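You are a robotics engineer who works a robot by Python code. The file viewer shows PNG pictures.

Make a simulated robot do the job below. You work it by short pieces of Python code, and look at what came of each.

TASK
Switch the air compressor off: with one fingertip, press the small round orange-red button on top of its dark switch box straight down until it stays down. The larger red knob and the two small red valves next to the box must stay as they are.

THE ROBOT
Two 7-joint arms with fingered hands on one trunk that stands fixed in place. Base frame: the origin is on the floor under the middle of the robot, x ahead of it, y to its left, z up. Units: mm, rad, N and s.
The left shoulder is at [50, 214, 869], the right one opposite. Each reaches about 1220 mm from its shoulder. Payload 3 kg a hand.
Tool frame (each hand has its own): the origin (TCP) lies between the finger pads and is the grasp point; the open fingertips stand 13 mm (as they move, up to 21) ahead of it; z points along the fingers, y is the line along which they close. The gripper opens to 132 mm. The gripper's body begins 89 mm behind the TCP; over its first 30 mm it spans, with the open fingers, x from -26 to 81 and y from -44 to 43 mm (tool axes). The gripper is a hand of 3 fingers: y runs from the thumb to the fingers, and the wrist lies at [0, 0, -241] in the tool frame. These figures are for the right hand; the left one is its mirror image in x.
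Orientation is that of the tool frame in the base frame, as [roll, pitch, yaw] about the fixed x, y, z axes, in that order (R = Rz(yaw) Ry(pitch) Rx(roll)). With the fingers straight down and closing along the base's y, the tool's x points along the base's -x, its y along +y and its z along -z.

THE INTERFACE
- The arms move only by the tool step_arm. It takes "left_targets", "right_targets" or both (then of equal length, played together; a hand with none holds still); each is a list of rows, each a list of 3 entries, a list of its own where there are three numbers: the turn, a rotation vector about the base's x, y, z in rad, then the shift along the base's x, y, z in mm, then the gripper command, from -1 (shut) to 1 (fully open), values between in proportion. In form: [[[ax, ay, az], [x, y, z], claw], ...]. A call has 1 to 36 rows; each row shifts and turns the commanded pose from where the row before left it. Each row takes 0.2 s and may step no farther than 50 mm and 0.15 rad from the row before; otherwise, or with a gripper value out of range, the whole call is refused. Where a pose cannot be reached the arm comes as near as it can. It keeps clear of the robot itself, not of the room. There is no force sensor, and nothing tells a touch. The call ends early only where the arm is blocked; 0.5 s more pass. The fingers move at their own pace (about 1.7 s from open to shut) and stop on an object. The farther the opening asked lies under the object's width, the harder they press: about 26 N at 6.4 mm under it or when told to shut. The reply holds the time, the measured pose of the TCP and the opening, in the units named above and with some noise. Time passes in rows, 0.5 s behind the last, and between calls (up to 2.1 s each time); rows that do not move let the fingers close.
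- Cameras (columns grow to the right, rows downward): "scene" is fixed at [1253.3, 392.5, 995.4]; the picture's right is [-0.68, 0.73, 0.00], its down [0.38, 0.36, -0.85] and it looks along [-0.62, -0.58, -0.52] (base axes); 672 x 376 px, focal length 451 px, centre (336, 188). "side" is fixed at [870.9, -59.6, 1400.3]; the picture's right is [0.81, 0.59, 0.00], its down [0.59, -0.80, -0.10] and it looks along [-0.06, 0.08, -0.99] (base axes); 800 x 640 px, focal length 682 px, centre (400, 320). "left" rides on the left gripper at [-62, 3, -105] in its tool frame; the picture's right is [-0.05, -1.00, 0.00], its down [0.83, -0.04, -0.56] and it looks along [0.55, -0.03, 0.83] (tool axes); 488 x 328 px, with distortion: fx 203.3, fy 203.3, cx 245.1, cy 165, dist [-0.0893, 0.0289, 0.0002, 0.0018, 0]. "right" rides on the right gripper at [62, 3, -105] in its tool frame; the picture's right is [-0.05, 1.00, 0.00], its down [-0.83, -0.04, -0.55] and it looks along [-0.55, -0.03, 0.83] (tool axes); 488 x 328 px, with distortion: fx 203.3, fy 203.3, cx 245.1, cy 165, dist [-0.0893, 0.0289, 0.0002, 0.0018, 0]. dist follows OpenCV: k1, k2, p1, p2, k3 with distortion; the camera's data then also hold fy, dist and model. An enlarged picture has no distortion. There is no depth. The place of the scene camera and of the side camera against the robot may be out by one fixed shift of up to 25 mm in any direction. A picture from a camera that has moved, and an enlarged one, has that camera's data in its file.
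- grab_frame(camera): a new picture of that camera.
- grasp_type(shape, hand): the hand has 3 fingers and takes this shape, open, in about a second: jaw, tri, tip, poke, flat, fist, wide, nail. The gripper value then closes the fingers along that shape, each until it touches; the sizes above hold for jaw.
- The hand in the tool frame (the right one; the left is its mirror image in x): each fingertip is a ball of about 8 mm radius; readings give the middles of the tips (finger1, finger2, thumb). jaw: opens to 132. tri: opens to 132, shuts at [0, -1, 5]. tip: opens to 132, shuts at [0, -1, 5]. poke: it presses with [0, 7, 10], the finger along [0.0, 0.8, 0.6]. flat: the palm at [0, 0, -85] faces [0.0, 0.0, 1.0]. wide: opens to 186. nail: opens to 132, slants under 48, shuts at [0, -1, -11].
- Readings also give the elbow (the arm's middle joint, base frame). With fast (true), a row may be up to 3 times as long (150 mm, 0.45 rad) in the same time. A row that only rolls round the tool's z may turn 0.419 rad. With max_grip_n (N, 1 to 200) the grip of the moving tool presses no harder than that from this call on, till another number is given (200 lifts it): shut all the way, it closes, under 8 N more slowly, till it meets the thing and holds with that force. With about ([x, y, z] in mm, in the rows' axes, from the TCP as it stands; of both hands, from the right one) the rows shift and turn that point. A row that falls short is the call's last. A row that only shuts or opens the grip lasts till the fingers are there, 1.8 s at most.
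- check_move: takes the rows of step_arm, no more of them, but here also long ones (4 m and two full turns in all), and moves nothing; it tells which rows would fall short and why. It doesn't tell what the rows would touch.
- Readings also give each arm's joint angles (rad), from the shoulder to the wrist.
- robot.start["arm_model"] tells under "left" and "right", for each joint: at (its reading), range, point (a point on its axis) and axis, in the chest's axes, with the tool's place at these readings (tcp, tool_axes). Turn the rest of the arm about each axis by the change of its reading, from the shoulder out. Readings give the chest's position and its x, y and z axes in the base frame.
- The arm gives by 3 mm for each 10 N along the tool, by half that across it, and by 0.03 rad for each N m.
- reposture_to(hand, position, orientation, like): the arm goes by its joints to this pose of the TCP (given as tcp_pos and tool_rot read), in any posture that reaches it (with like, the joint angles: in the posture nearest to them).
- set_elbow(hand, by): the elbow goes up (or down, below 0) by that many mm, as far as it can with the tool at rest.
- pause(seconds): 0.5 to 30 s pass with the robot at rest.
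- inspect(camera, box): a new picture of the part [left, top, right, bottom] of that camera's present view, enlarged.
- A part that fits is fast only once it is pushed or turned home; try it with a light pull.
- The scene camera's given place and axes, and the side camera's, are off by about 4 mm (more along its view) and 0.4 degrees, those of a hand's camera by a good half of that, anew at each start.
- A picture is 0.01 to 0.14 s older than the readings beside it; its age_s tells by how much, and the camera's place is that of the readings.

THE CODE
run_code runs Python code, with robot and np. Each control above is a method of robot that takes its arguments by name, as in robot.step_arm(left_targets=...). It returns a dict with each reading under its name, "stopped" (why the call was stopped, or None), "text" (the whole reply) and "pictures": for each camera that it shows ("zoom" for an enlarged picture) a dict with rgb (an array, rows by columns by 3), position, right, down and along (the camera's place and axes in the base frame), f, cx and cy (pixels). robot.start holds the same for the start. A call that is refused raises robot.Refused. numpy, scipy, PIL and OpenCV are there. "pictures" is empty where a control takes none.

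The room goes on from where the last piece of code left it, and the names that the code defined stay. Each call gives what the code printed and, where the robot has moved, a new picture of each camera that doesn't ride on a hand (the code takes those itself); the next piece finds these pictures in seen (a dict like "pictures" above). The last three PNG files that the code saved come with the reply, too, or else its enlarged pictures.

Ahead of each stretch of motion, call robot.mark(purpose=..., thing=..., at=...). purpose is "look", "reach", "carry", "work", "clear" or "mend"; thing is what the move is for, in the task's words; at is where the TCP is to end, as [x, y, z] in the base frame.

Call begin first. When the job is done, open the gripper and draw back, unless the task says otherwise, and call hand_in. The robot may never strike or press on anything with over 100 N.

Request:
begin()

```text
The code runs in /workdir/runs/start0.
time: 0.0
left_tcp_pos: [700.6, 193.1, 741.0]
left_tool_rot: [-3.141, -0.001, 2.982]
left_grip_width: 131.7
left_shape: jaw
left_fingertips: [[-11.8, 74.7, 4.7], [11.9, 74.5, 5.3], [-0.3, -75.2, 3.8]]
left_joint angles: [-0.026, 0.323, -0.003, 0.319, 0.005, 0.297, 1.438]
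left_elbow: [527.6, 200.3, 1204.5]
right_tcp_pos: [698.6, -429.0, 762.5]
right_tool_rot: [3.141, -0.001, 2.981]
right_grip_width: 132.3
right_shape: jaw
right_fingertips: [[12.2, 74.6, 5.2], [-12.0, 74.1, 5.9], [-0.8, -75.4, 4.0]]
right_joint angles: [0.471, 0.339, -0.126, 0.267, 0.152, 0.351, -1.74]
right_elbow: [512.1, -364.7, 1204.4]
chest position: [-0.6, -0.2, 953.9]
chest axes: [[1.0, 0.0, 0.0], [0.0, 1.0, 0.0], [0.0, 0.0, 1.0]]
at 0 s; pictures: scene, side
```

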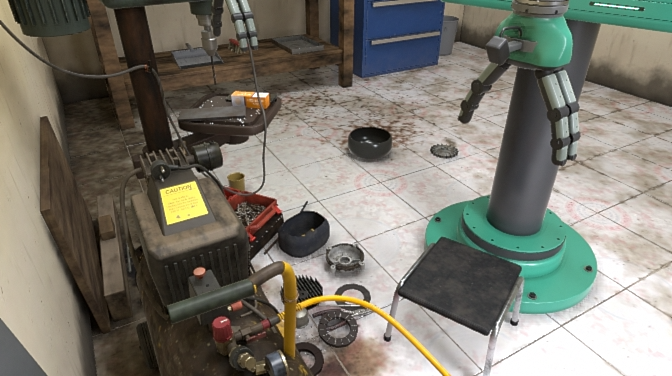

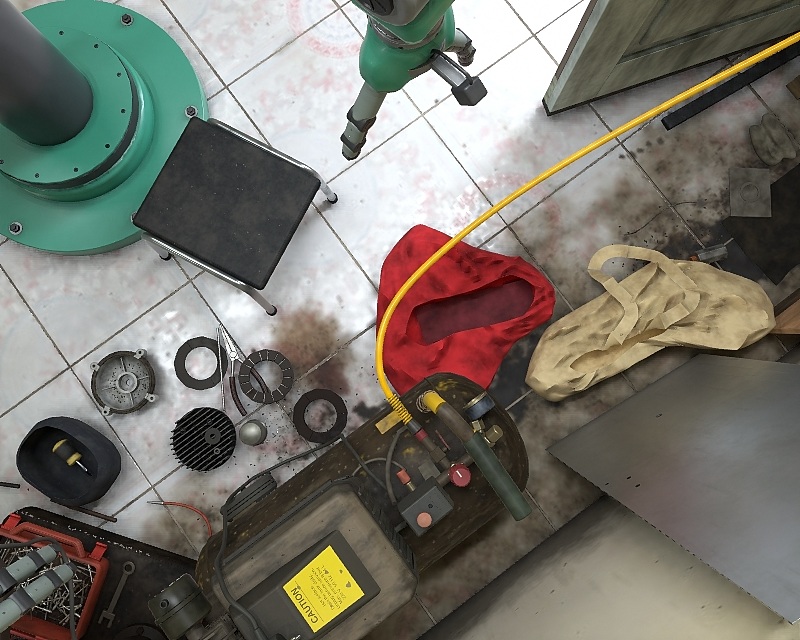

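```python
from PIL import Image
import json
print(robot.start.keys())
print(robot.start['arm_model'])
for c,p in robot.start['pictures'].items():
    print(c,{k:v for k,v in p.items() if k!='rgb'})
z1=robot.inspect(camera='scene',box=[150,230,310,376])
z2=robot.inspect(camera='side',box=[370,420,530,560])
for n,z in (('z1',z1),('z2',z2)):
    p=z['pictures']['zoom']
    print({k:v for k,v in p.items() if k!='rgb'},p['rgb'].shape)
    Image.fromarray(p['rgb']).save(n+'.png')
```

```text
dict_keys(['stopped', 'text', 'time', 'left_tcp_pos', 'left_tool_rot', 'left_grip_width', 'left_shape', 'left_fingertips', 'left_joint angles', 'left_elbow', 'right_tcp_pos', 'right_tool_rot', 'right_grip_width', 'right_shape', 'right_fingertips', 'right_joint angles', 'right_elbow', 'chest position', 'chest axes', 'pictures', 'arm_model'])
{'left': {'at': [-0.02653, 0.32376, -0.00419, 0.31974, 0.00611, 0.29723, 1.43763], 'range': [[-2.46091, 2.46091], [-0.41888, 0.64577], [-0.62832, 0.62832], [-0.29671, 0.64577], [-2.86234, 2.86234], [-0.68068, 0.68068], [-3.00197, 3.00197]], 'point': [[50.0, 213.8, -85.0], [119.8, 211.9, 132.3], [244.8, 208.3, 217.8], [526.6, 198.7, 251.8], [585.5, 196.9, 204.2], [701.0, 193.5, 27.9], [701.0, 193.5, -32.1]], 'axis': [[0.0, 0.0, 1.0], [0.0796, 2.9989, 0.0], [-1.1283, 0.03, 1.6511], [0.1339, 3.9977, 0.019], [-0.7778, 0.0231, 0.6281], [0.0889, 2.9987, 0.0], [0.0001, 0.0, 1.0]], 'slides': [False, False, False, False, False, False, False], 'tcp': [701.0, 193.5, -213.5], 'tool_axes': [[-0.9868, 0.1621, 0.0001], [0.1621, 0.9868, 0.0], [-0.0001, 0.0, -1.0]]}, 'right': {'at': [0.47089, 0.33877, -0.12531, 0.26651, 0.15132, 0.35011, -1.74027], 'range': [[-2.46091, 2.46091], [-0.41888, 0.64577], [-0.62832, 0.62832], [-0.29671, 0.64577], [-2.86234, 2.86234], [-0.68068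, 0.68068], [-3.00197, 3.00197]], 'point': [[50.0, -213.7, -85.0], [114.8, -246.7, 130.5], [233.4, -296.5, 209.9], [512.2, -364.2, 250.2], [574.4, -385.6, 212.5], [698.7, -428.5, 50.7], [698.6, -428.5, -9.3]], 'axis': [[0.0, 0.0, -1.0], [1.3611, 2.6734, 0.0], [0.9384, -0.4778, -1.7003], [1.0064, 3.8359, -0.5224], [0.8199, -0.2829, -0.4978], [0.9787, 2.8359, 0.0003], [-0.0005, 0.0003, -1.0]], 'slides': [False, False, False, False, False, False, False], 'tcp': [698.5, -428.4, -190.6], 'tool_axes': [[-0.9868, 0.1621, 0.0005], [0.1621, 0.9868, 0.0002], [-0.0005, 0.0003, -1.0]]}}
scene {'position': array([1253.3,  392.5,  995.4]), 'right': array([-0.6848,  0.7288,  0.    ]), 'down': array([ 0.3816,  0.3585, -0.852 ]), 'along': array([-0.6209, -0.5834, -0.5236]), 'f': 450.7, 'cx': 336.0, 'cy': 188.0, 'age_s': 0.054}
right {'position': array([ 637.5, -415.2,  869.3]), 'right': array([2.142e-01, 9.768e-01, 9.000e-04]), 'down': array([ 0.8132, -0.1788,  0.5537]), 'along': array([ 0.5411, -0.118 , -0.8326]), 'f': 203.3, 'cx': 245.1, 'cy': 165.0, 'fy': 203.3, 'dist': array([-0.0893,  0.0289,  0.0002,  0.0018,  0.    ]), 'model': 'radial', 'age_s': 0.024}
left {'position': array([763.2, 186.5, 846.7]), 'right': array([-1.106e-01, -9.939e-01, -4.000e-04]), 'down': array([-0.827 ,  0.0918,  0.5548]), 'along': array([-0.5513,  0.0616, -0.8321]), 'f': 203.3, 'cx': 245.1, 'cy': 165.0, 'fy': 203.3, 'dist': array([-0.0893,  0.0289,  0.0002,  0.0018,  0.    ]), 'model': 'radial', 'age_s': 0.028}
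side {'position': array([ 870.9,  -59.6, 1400.3]), 'right': array([0.8074, 0.59  , 0.    ]), 'down': array([ 0.5869, -0.8031, -0.1022]), 'along': array([-0.0603,  0.0825, -0.9948]), 'f': 682.2, 'cx': 400.0, 'cy': 320.0, 'age_s': 0.107}
{'position': array([1253.3,  392.5,  995.4]), 'right': array([-0.6848,  0.7288,  0.    ]), 'down': array([ 0.3816,  0.3585, -0.852 ]), 'along': array([-0.6209, -0.5834, -0.5236]), 'f': 1160.7, 'cx': 609.0, 'cy': -108.2, 'age_s': 0.054} (376, 672, 3)
{'position': array([ 870.9,  -59.6, 1400.3]), 'right': array([0.8074, 0.59  , 0.    ]), 'down': array([ 0.5869, -0.8031, -0.1022]), 'along': array([-0.0603,  0.0825, -0.9948]), 'f': 3118.6, 'cx': 171.4, 'cy': -457.1, 'age_s': 0.107} (640, 800, 3)
at 0 s; pictures: z1.png, z2.png
```

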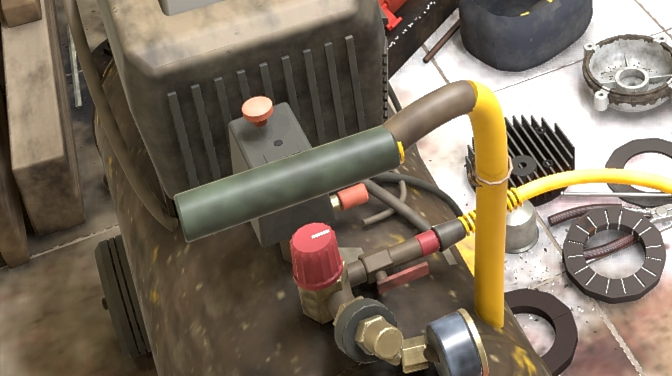

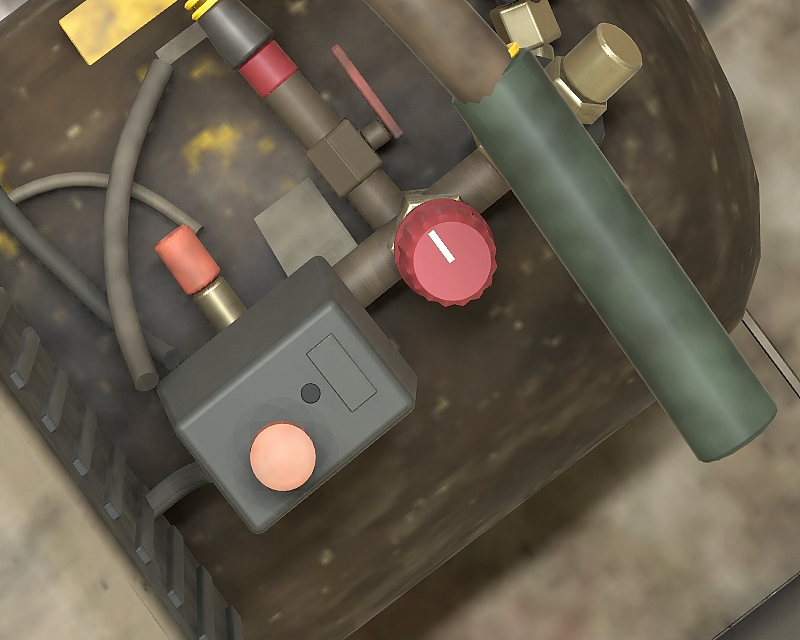

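```python
P1=z1['pictures']['zoom'];P2=z2['pictures']['zoom']
def ray(p,u,v):
    d=np.array(p['right'])*(u-p['cx'])/p['f']+np.array(p['down'])*(v-p['cy'])/p['f']+np.array(p['along'])
    return np.array(p['position'],float),d/np.linalg.norm(d)
def tri(*rs):
    A=np.zeros((3,3));b=np.zeros(3)
    for o,d in rs:
        M=np.eye(3)-np.outer(d,d);A+=M;b+=M@o
    x=np.linalg.solve(A,b)
    return x,[round(float(np.linalg.norm(np.cross(x-o,d))),1) for o,d in rs]
def proj(p,x):
    q=np.array(x)-p['position']
    return np.array([p['cx']+p['f']*(q@p['right'])/(q@p['along']),p['cy']+p['f']*(q@p['down'])/(q@p['along'])])
np.set_printoptions(precision=1,suppress=True)
for n,a,b in [('button',(257,106),(283,458)),('knob',(313,237),(446,260)),('boxdot',(278,143),(311,393)),('handle end',(181,218),(738,435)),('handle start',(395,145),(487,80)),('valve',(352,196),(187,259))]:
    print(n,tri(ray(P1,*a),ray(P2,*b)))
z3=robot.inspect(camera='scene',box=[170,255,240,310])
z4=robot.inspect(camera='side',box=[390,480,470,550])
for n,z in (('z3',z3),('z4',z4)):
    p=z['pictures']['zoom']
    print({k:v for k,v in p.items() if k!='rgb'},p['rgb'].shape)
    Image.fromarray(p['rgb']).save(n+'.png')
Image.fromarray(np.vstack([robot.start['pictures']['left']['rgb'],robot.start['pictures']['right']['rgb']])).save('hands.png')
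```

```text
button (array([ 994.2, -176.3,  474.1]), [4.7, 4.7])
knob (array([1008.2, -105.5,  415.1]), [4.5, 4.5])
boxdot (array([ 993.1, -159. ,  451.5]), [4.6, 4.6])
handle end (array([1089.1,  -92.3,  506.3]), [4.3, 4.3])
handle start (array([974.2, -52.5, 506.5]), [6.1, 6.1])
valve (array([ 946.7, -157.1,  368.3]), [4.6, 4.6])
{'position': array([1253.3,  392.5,  995.4]), 'right': array([-0.7,  0.7,  0. ]), 'down': array([ 0.4,  0.4, -0.9]), 'along': array([-0.6, -0.6, -0.5]), 'f': 3081.1, 'cx': 1231.6, 'cy': -458.0, 'age_s': 0.054} (376, 672, 3)
{'position': array([ 870.9,  -59.6, 1400.3]), 'right': array([0.8, 0.6, 0. ]), 'down': array([ 0.6, -0.8, -0.1]), 'along': array([-0.1,  0.1, -1. ]), 'f': 6237.3, 'cx': 125.7, 'cy': -1462.9, 'age_s': 0.107} (640, 800, 3)
at 0 s; pictures: z3.png, z4.png, hands.png
```

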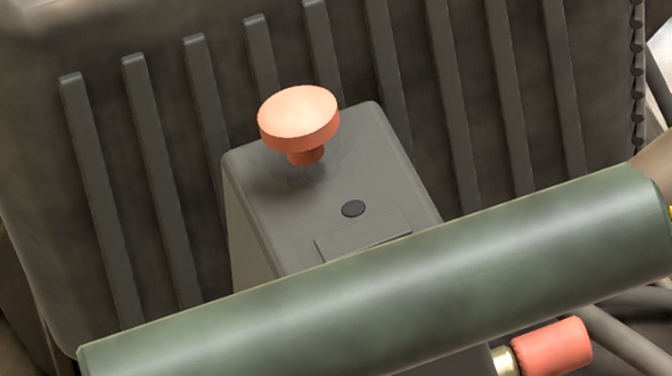

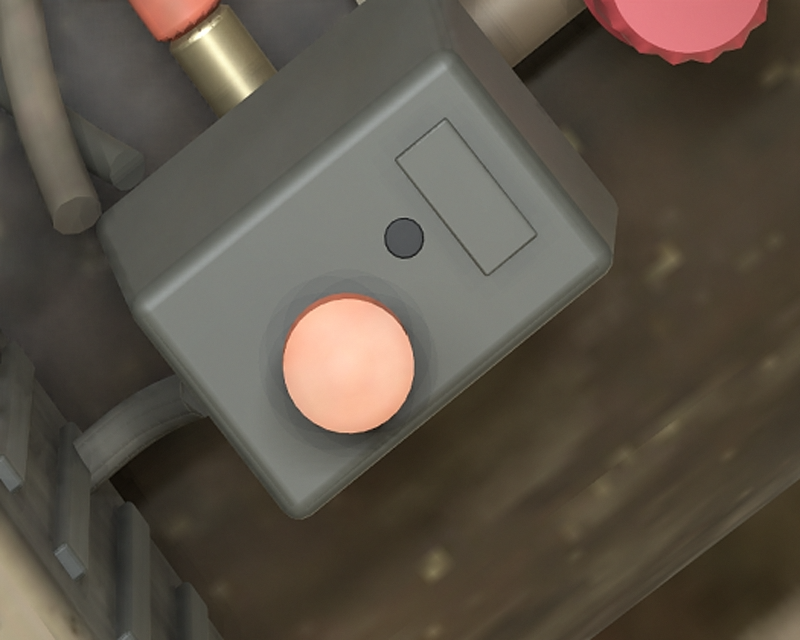

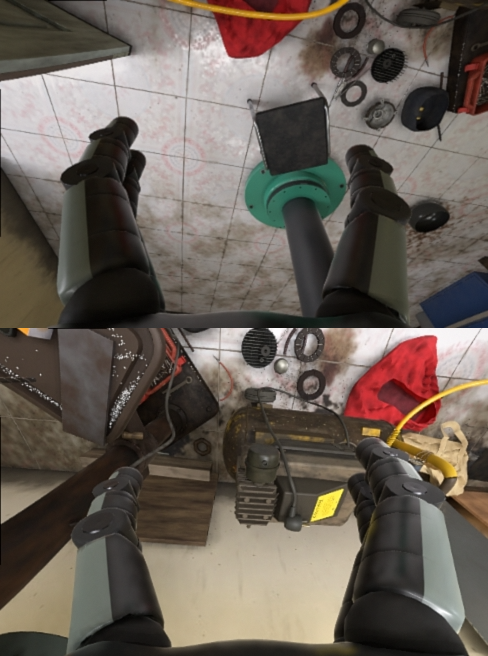

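```python
from scipy.spatial.transform import Rotation as Rot
import cv2
S=robot.start
def Rm(rpy): return Rot.from_euler('xyz',rpy).as_matrix()
def tips(r,h):
    R=Rm(r[h+'_tool_rot']);return [np.array(r[h+'_tcp_pos'])+R@np.array(t) for t in r[h+'_fingertips']]
for h in ('left','right'):
    for t in tips(S,h):
        print(h,t,proj(S['pictures']['scene'],t),proj(S['pictures']['side'],t))
def overlay(p,pts,name,rad=8):
    im=p['rgb'].copy()
    for t in pts:
        u=proj(p,t);d=(np.array(t)-p['position'])@p['along']
        cv2.circle(im,(int(round(u[0])),int(round(u[1]))),int(rad*p['f']/d),(255,0,0),1)
    Image.fromarray(im).save(name)
a=robot.inspect(camera='scene',box=[440,70,610,175])['pictures']['zoom']
b=robot.inspect(camera='side',box=[320,10,500,170])['pictures']['zoom']
c=robot.inspect(camera='side',box=[0,520,130,640])['pictures']['zoom']
overlay(a,tips(S,'left'),'a.png');overlay(b,tips(S,'left'),'b.png');overlay(c,tips(S,'right'),'c.png')
```

```text
left [724.1 265.  736.2] [561.4 165.5] [471.5  46.7]
left [700.7 268.5 735.7] [571.5 160.2] [454.9  31.4]
left [688.9 118.8 737.2] [466.6 122.7] [358.5 138.5]
right [ 698.5 -353.4  757.4] [254.4  50.3] [ 59.3 538.6]
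right [ 722.3 -357.8  756.6] [243.5  52.6] [ 76.8 558.1]
right [ 687.3 -503.6  758.5] [216.1  36.6] [-56.5 669.9]
at 0 s; pictures: a.png, b.png, c.png
```

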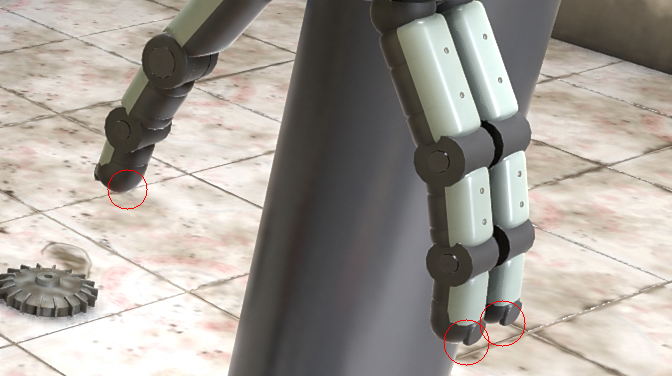

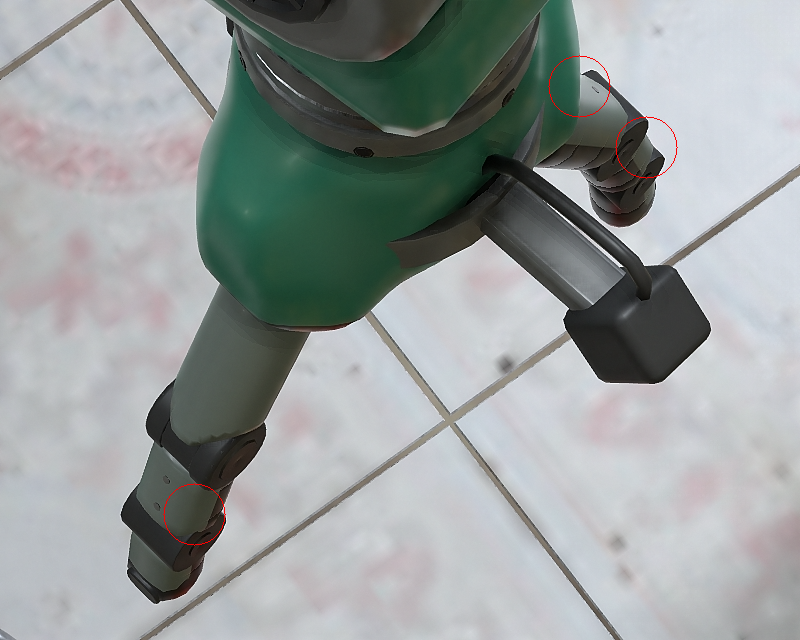

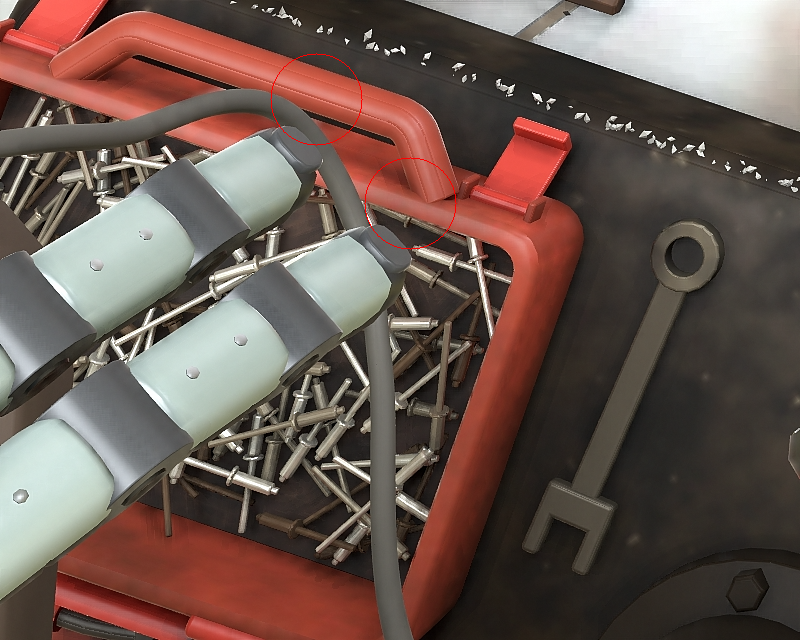

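```python
robot.mark(purpose='reach',thing='orange-red button on the switch box',at=[992,-170,540])
r=robot.grasp_type(shape='poke',hand='right')
print(r['text'])
g=robot.grab_frame(camera='right');H0=g['pictures']['right']
Image.fromarray(H0['rgb']).resize((976,656),Image.LANCZOS).save('h0.png')
a=robot.inspect(camera='scene',box=[170,0,300,75])['pictures']['zoom']
overlay(a,tips(r,'right'),'a.png')
```

```text
time: 1.6
left_tcp_pos: [700.6, 193.1, 741.0]
left_tool_rot: [-3.141, -0.001, 2.982]
left_grip_width: 131.7
left_shape: jaw
left_fingertips: [[-11.8, 74.7, 4.7], [11.9, 74.5, 5.3], [-0.3, -75.2, 3.8]]
left_joint angles: [-0.026, 0.323, -0.003, 0.319, 0.005, 0.297, 1.438]
left_elbow: [527.6, 200.3, 1204.5]
right_tcp_pos: [698.5, -429.0, 762.6]
right_tool_rot: [3.141, -0.001, 2.981]
right_grip_width: 0.2
right_shape: poke
right_fingertips: [[12.1, 15.7, -17.9], [-12.4, 15.3, -17.6], [0.3, 25.7, -13.8]]
right_joint angles: [0.471, 0.339, -0.126, 0.267, 0.152, 0.351, -1.74]
right_elbow: [512.1, -364.7, 1204.4]
chest position: [-0.6, -0.2, 953.9]
chest axes: [[1.0, 0.0, 0.0], [0.0, 1.0, 0.0], [0.0, 0.0, 1.0]]
at 2 s; pictures: scene, side, h0.png, a.png
```

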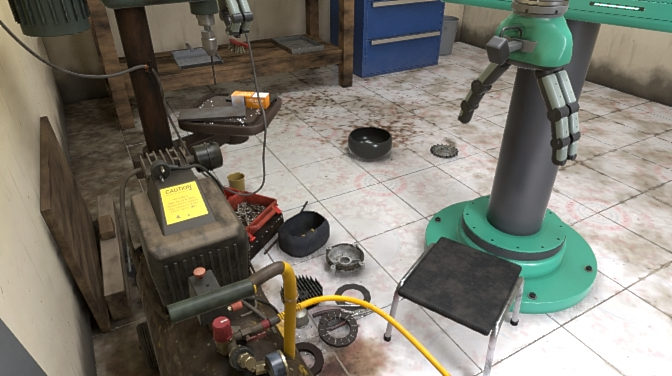

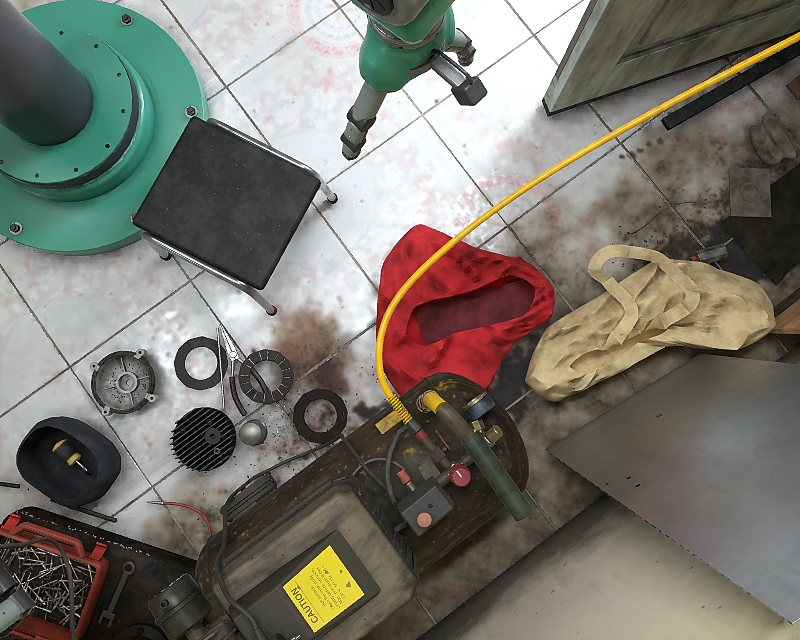

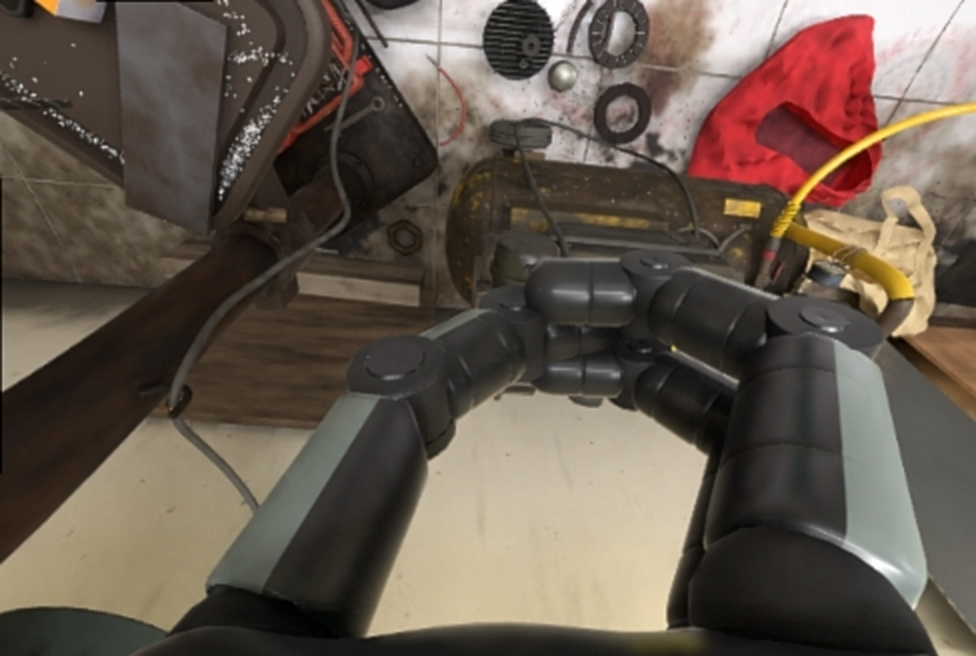

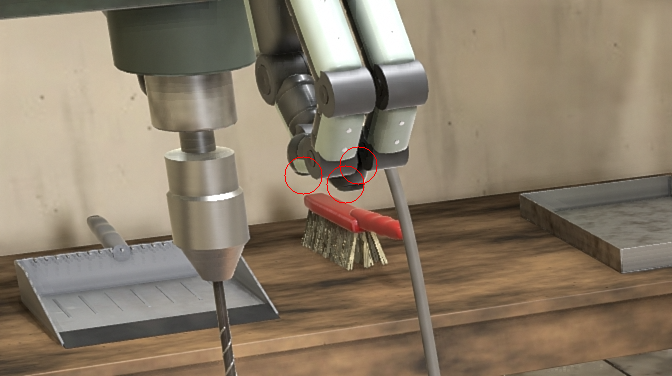

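```python
g=robot.grab_frame(camera='right');print(g['text']);print(g.keys())
H0=g['pictures']['right']
Image.fromarray(H0['rgb']).resize((976,656),Image.LANCZOS).save('h0.png')
a=robot.inspect(camera='scene',box=[200,0,280,45])['pictures']['zoom']
Image.fromarray(a['rgb']).save('a.png')
b=robot.inspect(camera='right',box=[180,90,420,250])['pictures']['zoom']
Image.fromarray(b['rgb']).save('b.png')
```

```text
taken
dict_keys(['stopped', 'text', 'taken', 'pictures'])
at 2 s; pictures: h0.png, a.png, b.png
```

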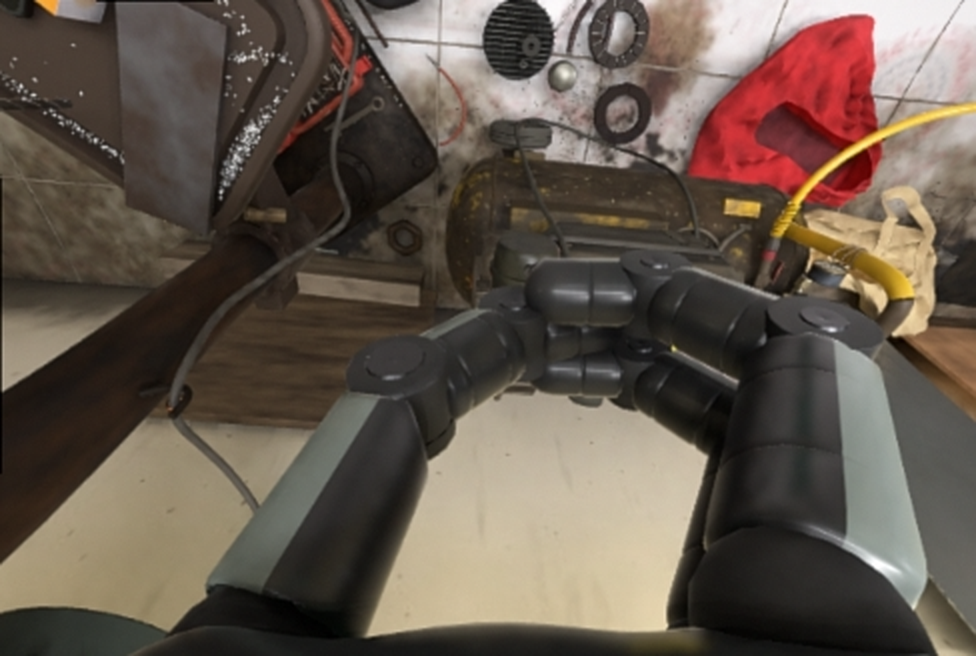

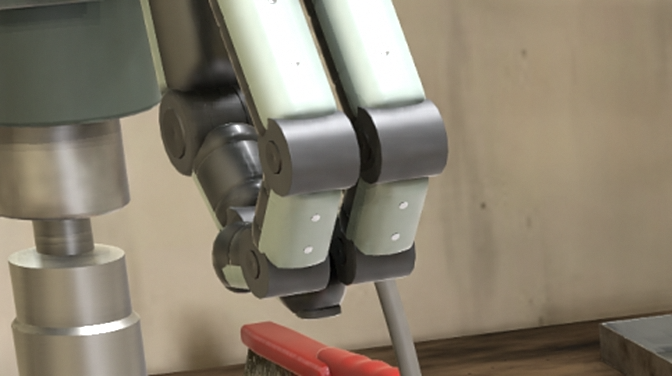

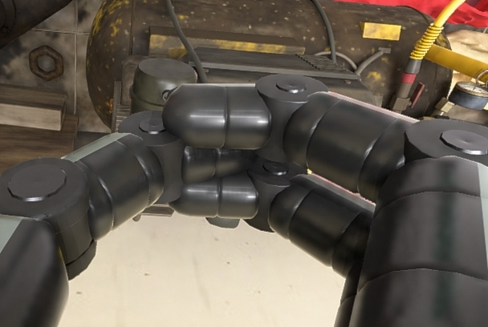

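```python
z5=robot.inspect(camera='scene',box=[110,130,310,330])['pictures']['zoom']
z6=robot.inspect(camera='side',box=[200,420,500,640])['pictures']['zoom']
Image.fromarray(z5['rgb']).resize((1344,752),Image.LANCZOS).save('z5.png');Image.fromarray(z6['rgb']).save('z6.png')
```

```text
at 2 s; pictures: z5.png, z6.png
```

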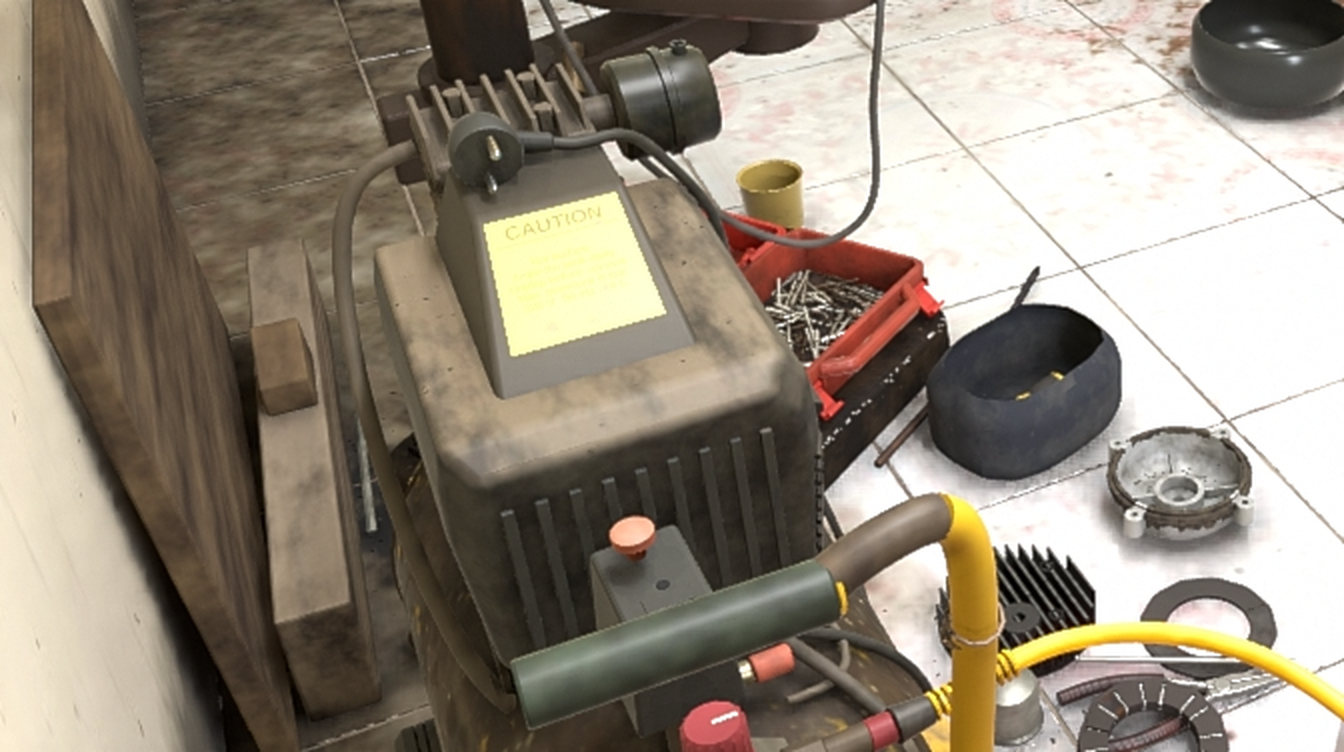

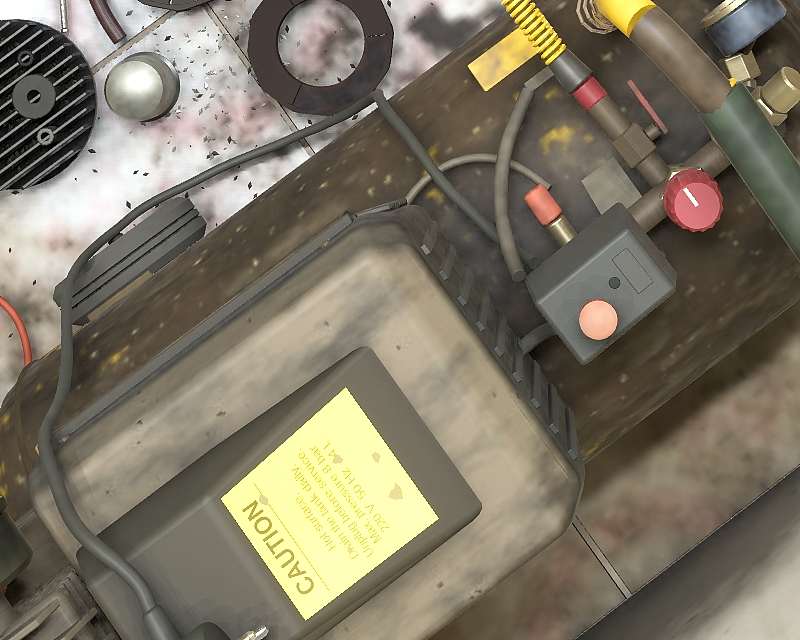

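```python
for n,a,b in [('wedge R',(694,344),(366,347)),('wedge L',(503,399),(482,508)),('label RT',(616,192),(222,498)),('label LT',(484,223),(306,619)),('cover edge R',(775,392),(395,262)),('cover edge L',(485,483),(557,487)),('plug pin',(497,155),(266,632)),('btn',(632,531),(598,320))]:
    print(n,tri(ray(z5,a[0]/2,a[1]/2),ray(z6,*b)))
def rows_to(p0,R0,p1,R1,n,g,ease=True):
    rv=Rot.from_matrix(R1@R0.T).as_rotvec();dp=np.array(p1,float)-p0
    s=np.linspace(0,1,n+1)
    if ease: s=0.5*s+0.5*(0.5-0.5*np.cos(np.pi*s))
    return [[(rv*d).tolist(),(dp*d).tolist(),g] for d in np.diff(s)]
p0=np.array(r['right_tcp_pos']);R0=Rm(r['right_tool_rot'])
for yaw in (2.98,2.98-0.7,np.pi/2-0.2,np.pi*1.5-0.2):
    R1=Rm([np.pi,0,yaw])
    rows=rows_to(p0,R0,[992,-168,600],R1,18,1)+[[[0,0,0],[0,0,-40],1]]*3
    print(yaw,R1[:,0],R1[:,1],robot.check_move(right_targets=rows)['text'])
```

```text
wedge R (array([ 907.8, -249.9,  496.1]), [4.6, 4.6])
wedge L (array([ 997.2, -277.1,  497.5]), [4.9, 4.9])
label RT (array([ 892.6, -331.5,  545.4]), [4.7, 4.7])
label LT (array([ 955.3, -351.2,  546.4]), [4.2, 4.2])
cover edge R (array([ 893.4, -210.3,  478.6]), [7.6, 7.6])
cover edge L (array([1024.2, -252.6,  476.3]), [4.7, 4.7])
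plug pin (array([ 940.6, -354.1,  578.7]), [5.0, 5.0])
btn (array([ 994.1, -176.3,  473.8]), [4.6, 4.6])
2.98 [-1.   0.2  0. ] [0.2 1.  0. ] right hand would fall short: row 10, 11, 12, 13, 14, 15, 16, 17, 18, 19, 20, 21 (row 10: the arm can't take that pose from this posture; short by 11.0 mm and 0.0 rad; no clear posture reaches the last pose from here)
right fingertips at the last pose, as now bent (base frame): [[983.0, -149.0, 499.0], [1007.0, -153.0, 499.0], [996.0, -142.0, 495.0]]
2.2800000000000002 [-0.7  0.8 -0. ] [0.8 0.7 0. ] right hand would fall short: row 10, 11, 12, 13, 14, 15, 16, 17, 18, 19, 20, 21 (row 10: the arm can't take that pose from this posture; short by 11.0 mm and 0.017 rad; no clear posture reaches the last pose from here)
right fingertips at the last pose, as now bent (base frame): [[997.0, -148.0, 499.0], [1012.0, -166.0, 499.0], [1012.0, -150.0, 495.0]]
1.3707963267948966 [0.2 1.  0. ] [ 1.  -0.2  0. ] right hand would fall short: row 10, 11, 12, 13, 14, 15, 16, 17, 18, 19, 20, 21 (row 10: the arm can't take that pose from this posture; short by 11.0 mm and 0.035 rad; no clear posture reaches the last pose from here)
right fingertips at the last pose, as now bent (base frame): [[1010.0, -159.0, 499.0], [1005.0, -182.0, 499.0], [1018.0, -172.0, 495.0]]
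4.5123889803846895 [-0.2 -1.   0. ] [-1.   0.2  0. ] right hand would fall short: row 10, 11, 12, 13, 14, 15, 16, 17, 18, 19, 20, 21 (row 10: the arm can't take that pose from this posture; short by 11.0 mm and 0.035 rad; no clear posture reaches the last pose from here)
right fingertips at the last pose, as now bent (base frame): [[974.0, -176.0, 499.0], [979.0, -152.0, 499.0], [967.0, -162.0, 495.0]]
at 2 s; pictures: scene, side
```

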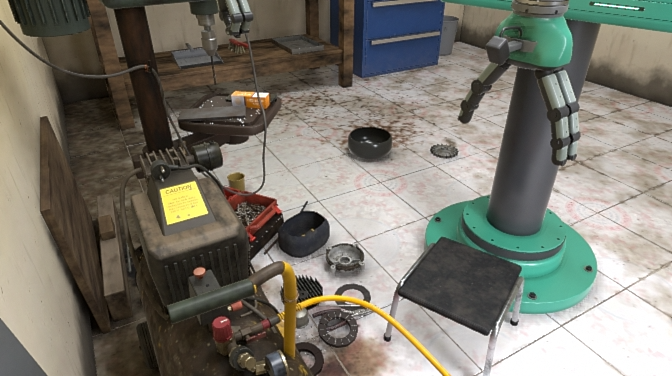

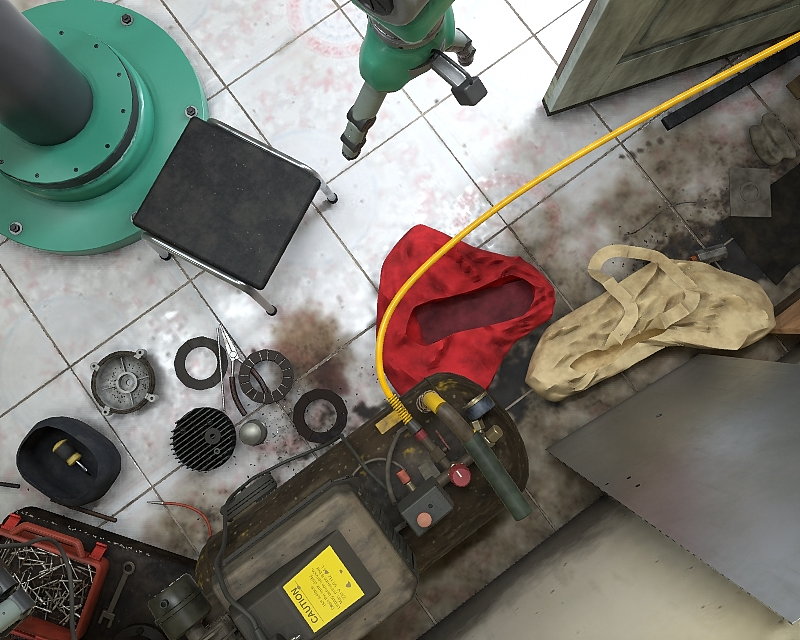

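```python
B=np.array([992.,-166,472])
az=np.arctan2(B[1]+214,B[0]-50)
def ori(tilt,yaw,az=az):
    ax=np.array([np.sin(az),-np.cos(az),0])
    return Rot.from_rotvec(ax*np.radians(tilt)).as_matrix()@Rm([np.pi,0,yaw])
for tilt in (15,25,30,35,40,50):
  for yaw in (2.98,np.pi*1.5):
    R1=ori(tilt,yaw)
    rows=rows_to(p0,R0,B+[0,0,120],R1,18,1)+[[[0,0,0],[0,0,-22],1]]*6
    print(tilt,round(yaw,2),np.round(R1[:,2]*100),robot.check_move(right_targets=rows)['text'].split('\n')[0])
```

```text
15 2.98 [ 26.   1. -97.] right hand would fall short: row 13, 14, 15, 16, 17, 18, 19, 21, 22, 23, 24 (row 13: the arm can't take that pose from this posture; short by 18.0 mm and 0.017 rad; no clear posture reaches the last pose from here)
15 4.71 [ 26.   1. -97.] right hand would fall short: row 13, 14, 15, 16, 17, 18, 19, 20, 21, 22, 23, 24 (row 13: joint 2 at its end (1 is at the shoulder); short by 13.0 mm and 0.052 rad; no clear posture reaches the last pose from here)
25 2.98 [ 42.   2. -91.] right hand would fall short: row 16, 17, 18, 19, 20, 21, 22, 23, 24 (row 16: joint 2 at its end (1 is at the shoulder); short by 15.0 mm and 0.017 rad; no clear posture reaches the last pose from here)
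25 4.71 [ 42.   2. -91.] right hand would fall short: row 16, 17, 18, 19, 20, 21, 22, 23, 24 (row 16: joint 2 at its end (1 is at the shoulder); short by 11.0 mm and 0.035 rad; no clear posture reaches the last pose from here)
30 2.98 [ 50.   3. -87.] right hand would fall short: row 18, 19, 20, 21, 22, 23, 24 (row 18: joint 2 at its end (1 is at the shoulder); short by 11.0 mm and 0.017 rad; no clear posture reaches the last pose from here)
30 4.71 [ 50.   3. -87.] right hand would fall short: row 18, 19, 20, 21, 22, 23, 24 (row 18: joint 2, 7 at its end (1 is at the shoulder); short by 9.0 mm and 0.035 rad; no clear posture reaches the last pose from here)
35 2.98 [ 57.   3. -82.] right hand would fall short: row 21, 22, 23, 24 (row 21: joint 2 at its end (1 is at the shoulder); short by 22.0 mm and 0.0 rad; no clear posture reaches the last pose from here)
35 4.71 [ 57.   3. -82.] right hand would fall short: row 20, 21, 22, 23, 24 (row 20: joint 2, 7 at its end (1 is at the shoulder); short by 9.0 mm and 0.0 rad; no clear posture reaches the last pose from here)
40 2.98 [ 64.   3. -77.] right hand would fall short: row 22, 23, 24 (row 22: joint 2 at its end (1 is at the shoulder); short by 19.0 mm and 0.0 rad; no clear posture reaches the last pose from here)
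40 4.71 [ 64.   3. -77.] right hand would fall short: row 22, 23, 24 (row 22: joint 2, 7 at its end (1 is at the shoulder); short by 19.0 mm and 0.0 rad; no clear posture reaches the last pose from here)
50 2.98 [ 77.   4. -64.] right hand would fall short: row 23, 24 (row 23: joint 2 at its end (1 is at the shoulder); short by 17.0 mm and 0.0 rad; no clear posture reaches the last pose from here)
50 4.71 [ 77.   4. -64.] right hand would fall short: row 23, 24 (row 23: joint 2 at its end (1 is at the shoulder); short by 19.0 mm and 0.0 rad; no clear posture reaches the last pose from here)
at 2 s; pictures: scene, side
```

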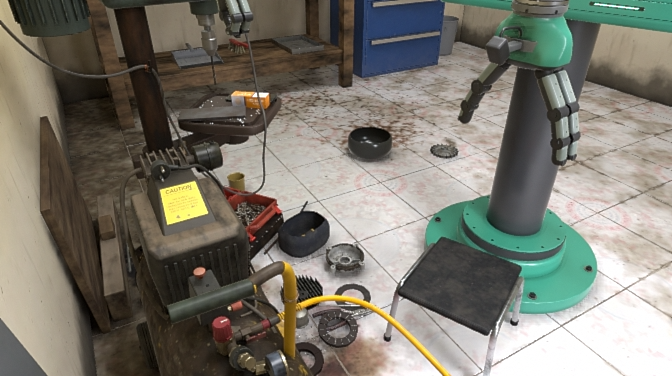

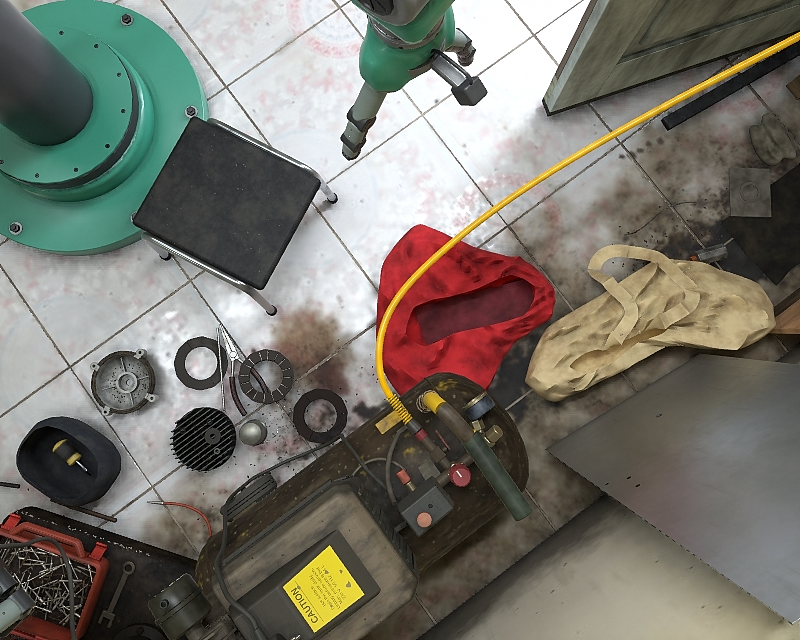

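```python
from scipy.optimize import least_squares, minimize
AM=S['arm_model'];CH=np.array(S['chest position'])
def fk(h,q,full=False):
    m=AM[h];T=np.eye(4);pts=[]
    for i in range(7):
        a=np.array(m['axis'][i]);p=np.array(m['point'][i])
        pts.append((T@np.r_[p,1])[:3]+CH)
        Ri=Rot.from_rotvec(a*(q[i]-m['at'][i])).as_matrix()
        Ti=np.eye(4);Ti[:3,:3]=Ri;Ti[:3,3]=p-Ri@p
        T=T@Ti
    pos=(T@np.r_[m['tcp'],1])[:3]+CH
    R=T[:3,:3]@np.array(m['tool_axes']).T
    return (pos,R,pts) if full else (pos,R)
def ik(h,p,R=None,zdir=None,q0=None):
    m=AM[h];lo,hi=np.array(m['range']).T
    def f(q):
        pp,RR=fk(h,q)
        if R is not None: e=Rot.from_matrix(RR@R.T).as_rotvec()
        else: e=RR[:,2]-zdir
        return np.r_[pp-p,600*e]
    best=None
    for s in ([q0] if q0 is not None else [m['at'],[0,0.6,0,0,0,0.1,0]]):
        o=least_squares(f,np.clip(s,lo+1e-4,hi-1e-4),bounds=(lo,hi))
        if best is None or o.cost<best.cost: best=o
    return best.x,np.linalg.norm(best.fun)
np.set_printoptions(precision=2,suppress=True)
for h in ('right','left'):
  sh=np.array([50,-214 if h=='right' else 214]);a_=np.arctan2(B[1]-sh[1],B[0]-sh[0])
  for dz in (10,-15):
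    for tilt in (0,20,30,40,45,50,55,60,65,70,80):
        zd=ori(tilt,0,a_)[:,2]
        q,e=ik(h,B+[0,0,dz],zdir=zd)
        print(h,dz,tilt,q,round(e,1))
```

```text
right 10 0 [-0.01  0.57 -0.02 -0.   -0.01  0.44 -2.97] 216.0
right 10 20 [-0.01  0.59 -0.02 -0.   -0.01  0.32 -2.97] 154.5
right 10 30 [-0.01  0.6  -0.02 -0.   -0.01  0.26  1.04] 131.1
right 10 40 [-0.01  0.61 -0.02 -0.   -0.01  0.19  2.65] 114.5
right 10 45 [-0.01  0.62 -0.02 -0.   -0.01  0.16  2.1 ] 109.0
right 10 50 [-0.    0.63 -0.02 -0.   -0.01  0.13  0.05] 105.6
right 10 55 [-0.    0.64 -0.02 -0.    0.    0.09  0.  ] 104.4
right 10 60 [-0.    0.64 -0.02 -0.    0.01  0.06 -2.6 ] 105.3
right 10 65 [-0.    0.65 -0.02  0.01 -0.02  0.02 -2.01] 108.6
right 10 70 [-0.    0.65 -0.02  0.02 -0.02 -0.02 -2.69] 114.4
right 10 80 [-0.01  0.65 -0.02  0.04 -0.02 -0.1  -2.71] 132.8
right -15 0 [-0.01  0.58 -0.02 -0.   -0.01  0.43  1.52] 225.6
right -15 20 [-0.01  0.6  -0.02 -0.   -0.01  0.31  0.83] 165.5
right -15 30 [-0.01  0.61 -0.02 -0.   -0.01  0.25 -0.61] 143.0
right -15 40 [-0.01  0.62 -0.02 -0.   -0.01  0.19 -1.38] 127.4
right -15 45 [-0.    0.63 -0.02 -0.   -0.01  0.15 -1.94] 122.4
right -15 50 [-0.    0.64 -0.02 -0.   -0.    0.12  1.79] 119.5
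right -15 55 [-0.    0.65 -0.02 -0.    0.    0.08 -0.18] 118.8
right -15 60 [-0.    0.65 -0.02  0.01 -0.    0.04 -2.5 ] 120.4
right -15 65 [-0.    0.65 -0.02  0.02 -0.02  0.    2.97] 124.5
right -15 70 [-0.01  0.65 -0.02  0.03 -0.02 -0.04 -2.82] 131.0
right -15 80 [-0.01  0.65 -0.02  0.05 -0.02 -0.11 -1.96] 150.6
left 10 0 [-0.38  0.55 -0.    0.02 -0.    0.42  1.96] 287.2
left 10 20 [-0.38  0.56 -0.    0.02  0.    0.31  1.59] 226.2
left 10 30 [-0.38  0.57 -0.    0.02  0.    0.25  2.71] 202.7
left 10 40 [-0.38  0.58 -0.    0.02  0.    0.19  1.06] 185.5
left 10 45 [-0.38  0.59 -0.    0.02  0.    0.16  1.05] 179.6
left 10 50 [-0.38  0.6  -0.    0.02  0.    0.12  1.07] 175.6
left 10 55 [-0.38  0.6  -0.    0.02  0.    0.09  1.08] 173.6
left 10 60 [-0.38  0.61 -0.    0.02  0.    0.06 -1.34] 173.6
left 10 65 [-0.38  0.62 -0.    0.02 -0.    0.03 -2.03] 175.6
left 10 70 [-0.38  0.63 -0.    0.02 -0.   -0.   -0.  ] 179.7
left 10 80 [-0.38  0.64 -0.    0.02 -0.   -0.07 -2.72] 193.5
left -15 0 [-0.38  0.55 -0.    0.02 -0.    0.41  1.18] 296.3
left -15 20 [-0.38  0.57 -0.    0.02  0.    0.3   1.56] 236.5
left -15 30 [-0.38  0.58 -0.    0.02  0.    0.24  1.1 ] 213.9
left -15 40 [-0.38  0.59 -0.    0.02  0.    0.18  0.98] 197.6
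left -15 45 [-0.38  0.6  -0.    0.02  0.    0.15  0.98] 192.1
left -15 50 [-0.38  0.61 -0.    0.02  0.    0.12  0.99] 188.6
left -15 55 [-0.38  0.61 -0.    0.02  0.    0.09  2.46] 187.0
left -15 60 [-0.38  0.62 -0.    0.02  0.    0.05  2.98] 187.5
left -15 65 [-0.38  0.63 -0.    0.02 -0.    0.02 -0.02] 189.9
left -15 70 [-0.38  0.63 -0.    0.02 -0.   -0.01 -0.58] 194.4
left -15 80 [-0.38  0.64 -0.    0.02 -0.   -0.07  2.88] 208.7
at 2 s; pictures: none, as the robot has not moved
```

```python
import re
def chk(p1,R1,extra=[],h='right',p0_=None,R0_=None):
    p0_=p0 if p0_ is None else p0_;R0_=R0 if R0_ is None else R0_
    rows=rows_to(p0_,R0_,p1,R1,1,1)+extra
    return robot.check_move(**{h+'_targets':rows})
o=chk(B+[0,0,100],ori(55,2.98),[[[0,0,0],[0,0,-5],1]]*30)
print(o)
for tilt in (45,50,55,60,65,70,75,80,90):
    R1=ori(tilt,2.98)
    t=chk(B+[0,0,100],R1,[[[0,0,0],[0,0,-5],1]]*34)['text'].split('\n')[0]
    m=re.search(r'\(row (\d+): (.*)\)',t)
    print(tilt, (572-5*(int(m.group(1))-1), m.group(2)) if m else t)
```

```text
{'stopped': None, 'text': 'right hand would fall short: row 17, 18, 19, 20, 21, 22, 23, 24, 25, 26, 27, 28, 29, 30, 31 (row 17: joint 2 at its end (1 is at the shoulder); short by 6.0 mm and 0.0 rad; no clear posture reaches the last pose from here)\nright fingertips at the last pose, as now bent (base frame): [[972.0, -148.0, 426.0], [985.0, -153.0, 445.0], [982.0, -140.0, 435.0]]', 'right hand would fall short': 'row 17, 18, 19, 20, 21, 22, 23, 24, 25, 26, 27, 28, 29, 30, 31 (row 17: joint 2 at its end (1 is at the shoulder); short by 6.0 mm and 0.0 rad; no clear posture reaches the last pose from here)', 'right fingertips at the last pose, as now bent (base frame)': [[972.0, -148.0, 426.0], [985.0, -153.0, 445.0], [982.0, -140.0, 435.0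]], 'pictures': {}}
45 (502, 'joint 2 at its end (1 is at the shoulder); short by 5.0 mm and 0.0 rad; no clear posture reaches the last pose from here')
50 (492, 'joint 2 at its end (1 is at the shoulder); short by 6.0 mm and 0.0 rad; no clear posture reaches the last pose from here')
55 (492, 'joint 2 at its end (1 is at the shoulder); short by 6.0 mm and 0.0 rad; no clear posture reaches the last pose from here')
60 (497, 'joint 2 at its end (1 is at the shoulder); short by 7.0 mm and 0.0 rad; no clear posture reaches the last pose from here')
65 (507, 'joint 2 at its end (1 is at the shoulder); short by 6.0 mm and 0.0 rad; no clear posture reaches the last pose from here')
70 (522, 'joint 2 at its end (1 is at the shoulder); short by 4.0 mm and 0.0 rad; no clear posture reaches the last pose from here')
75 (537, 'joint 2 at its end (1 is at the shoulder); short by 4.0 mm and 0.0 rad; no clear posture reaches the last pose from here')
80 (572, 'joint 3, 7 at its end (1 is at the shoulder); short by 196.0 mm and 0.628 rad; no clear posture reaches the last pose from here')
90 (572, 'joint 3, 7 at its end (1 is at the shoulder); short by 228.0 mm and 0.838 rad; no clear posture reaches the last pose from here')
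at 2 s; pictures: scene, side
```

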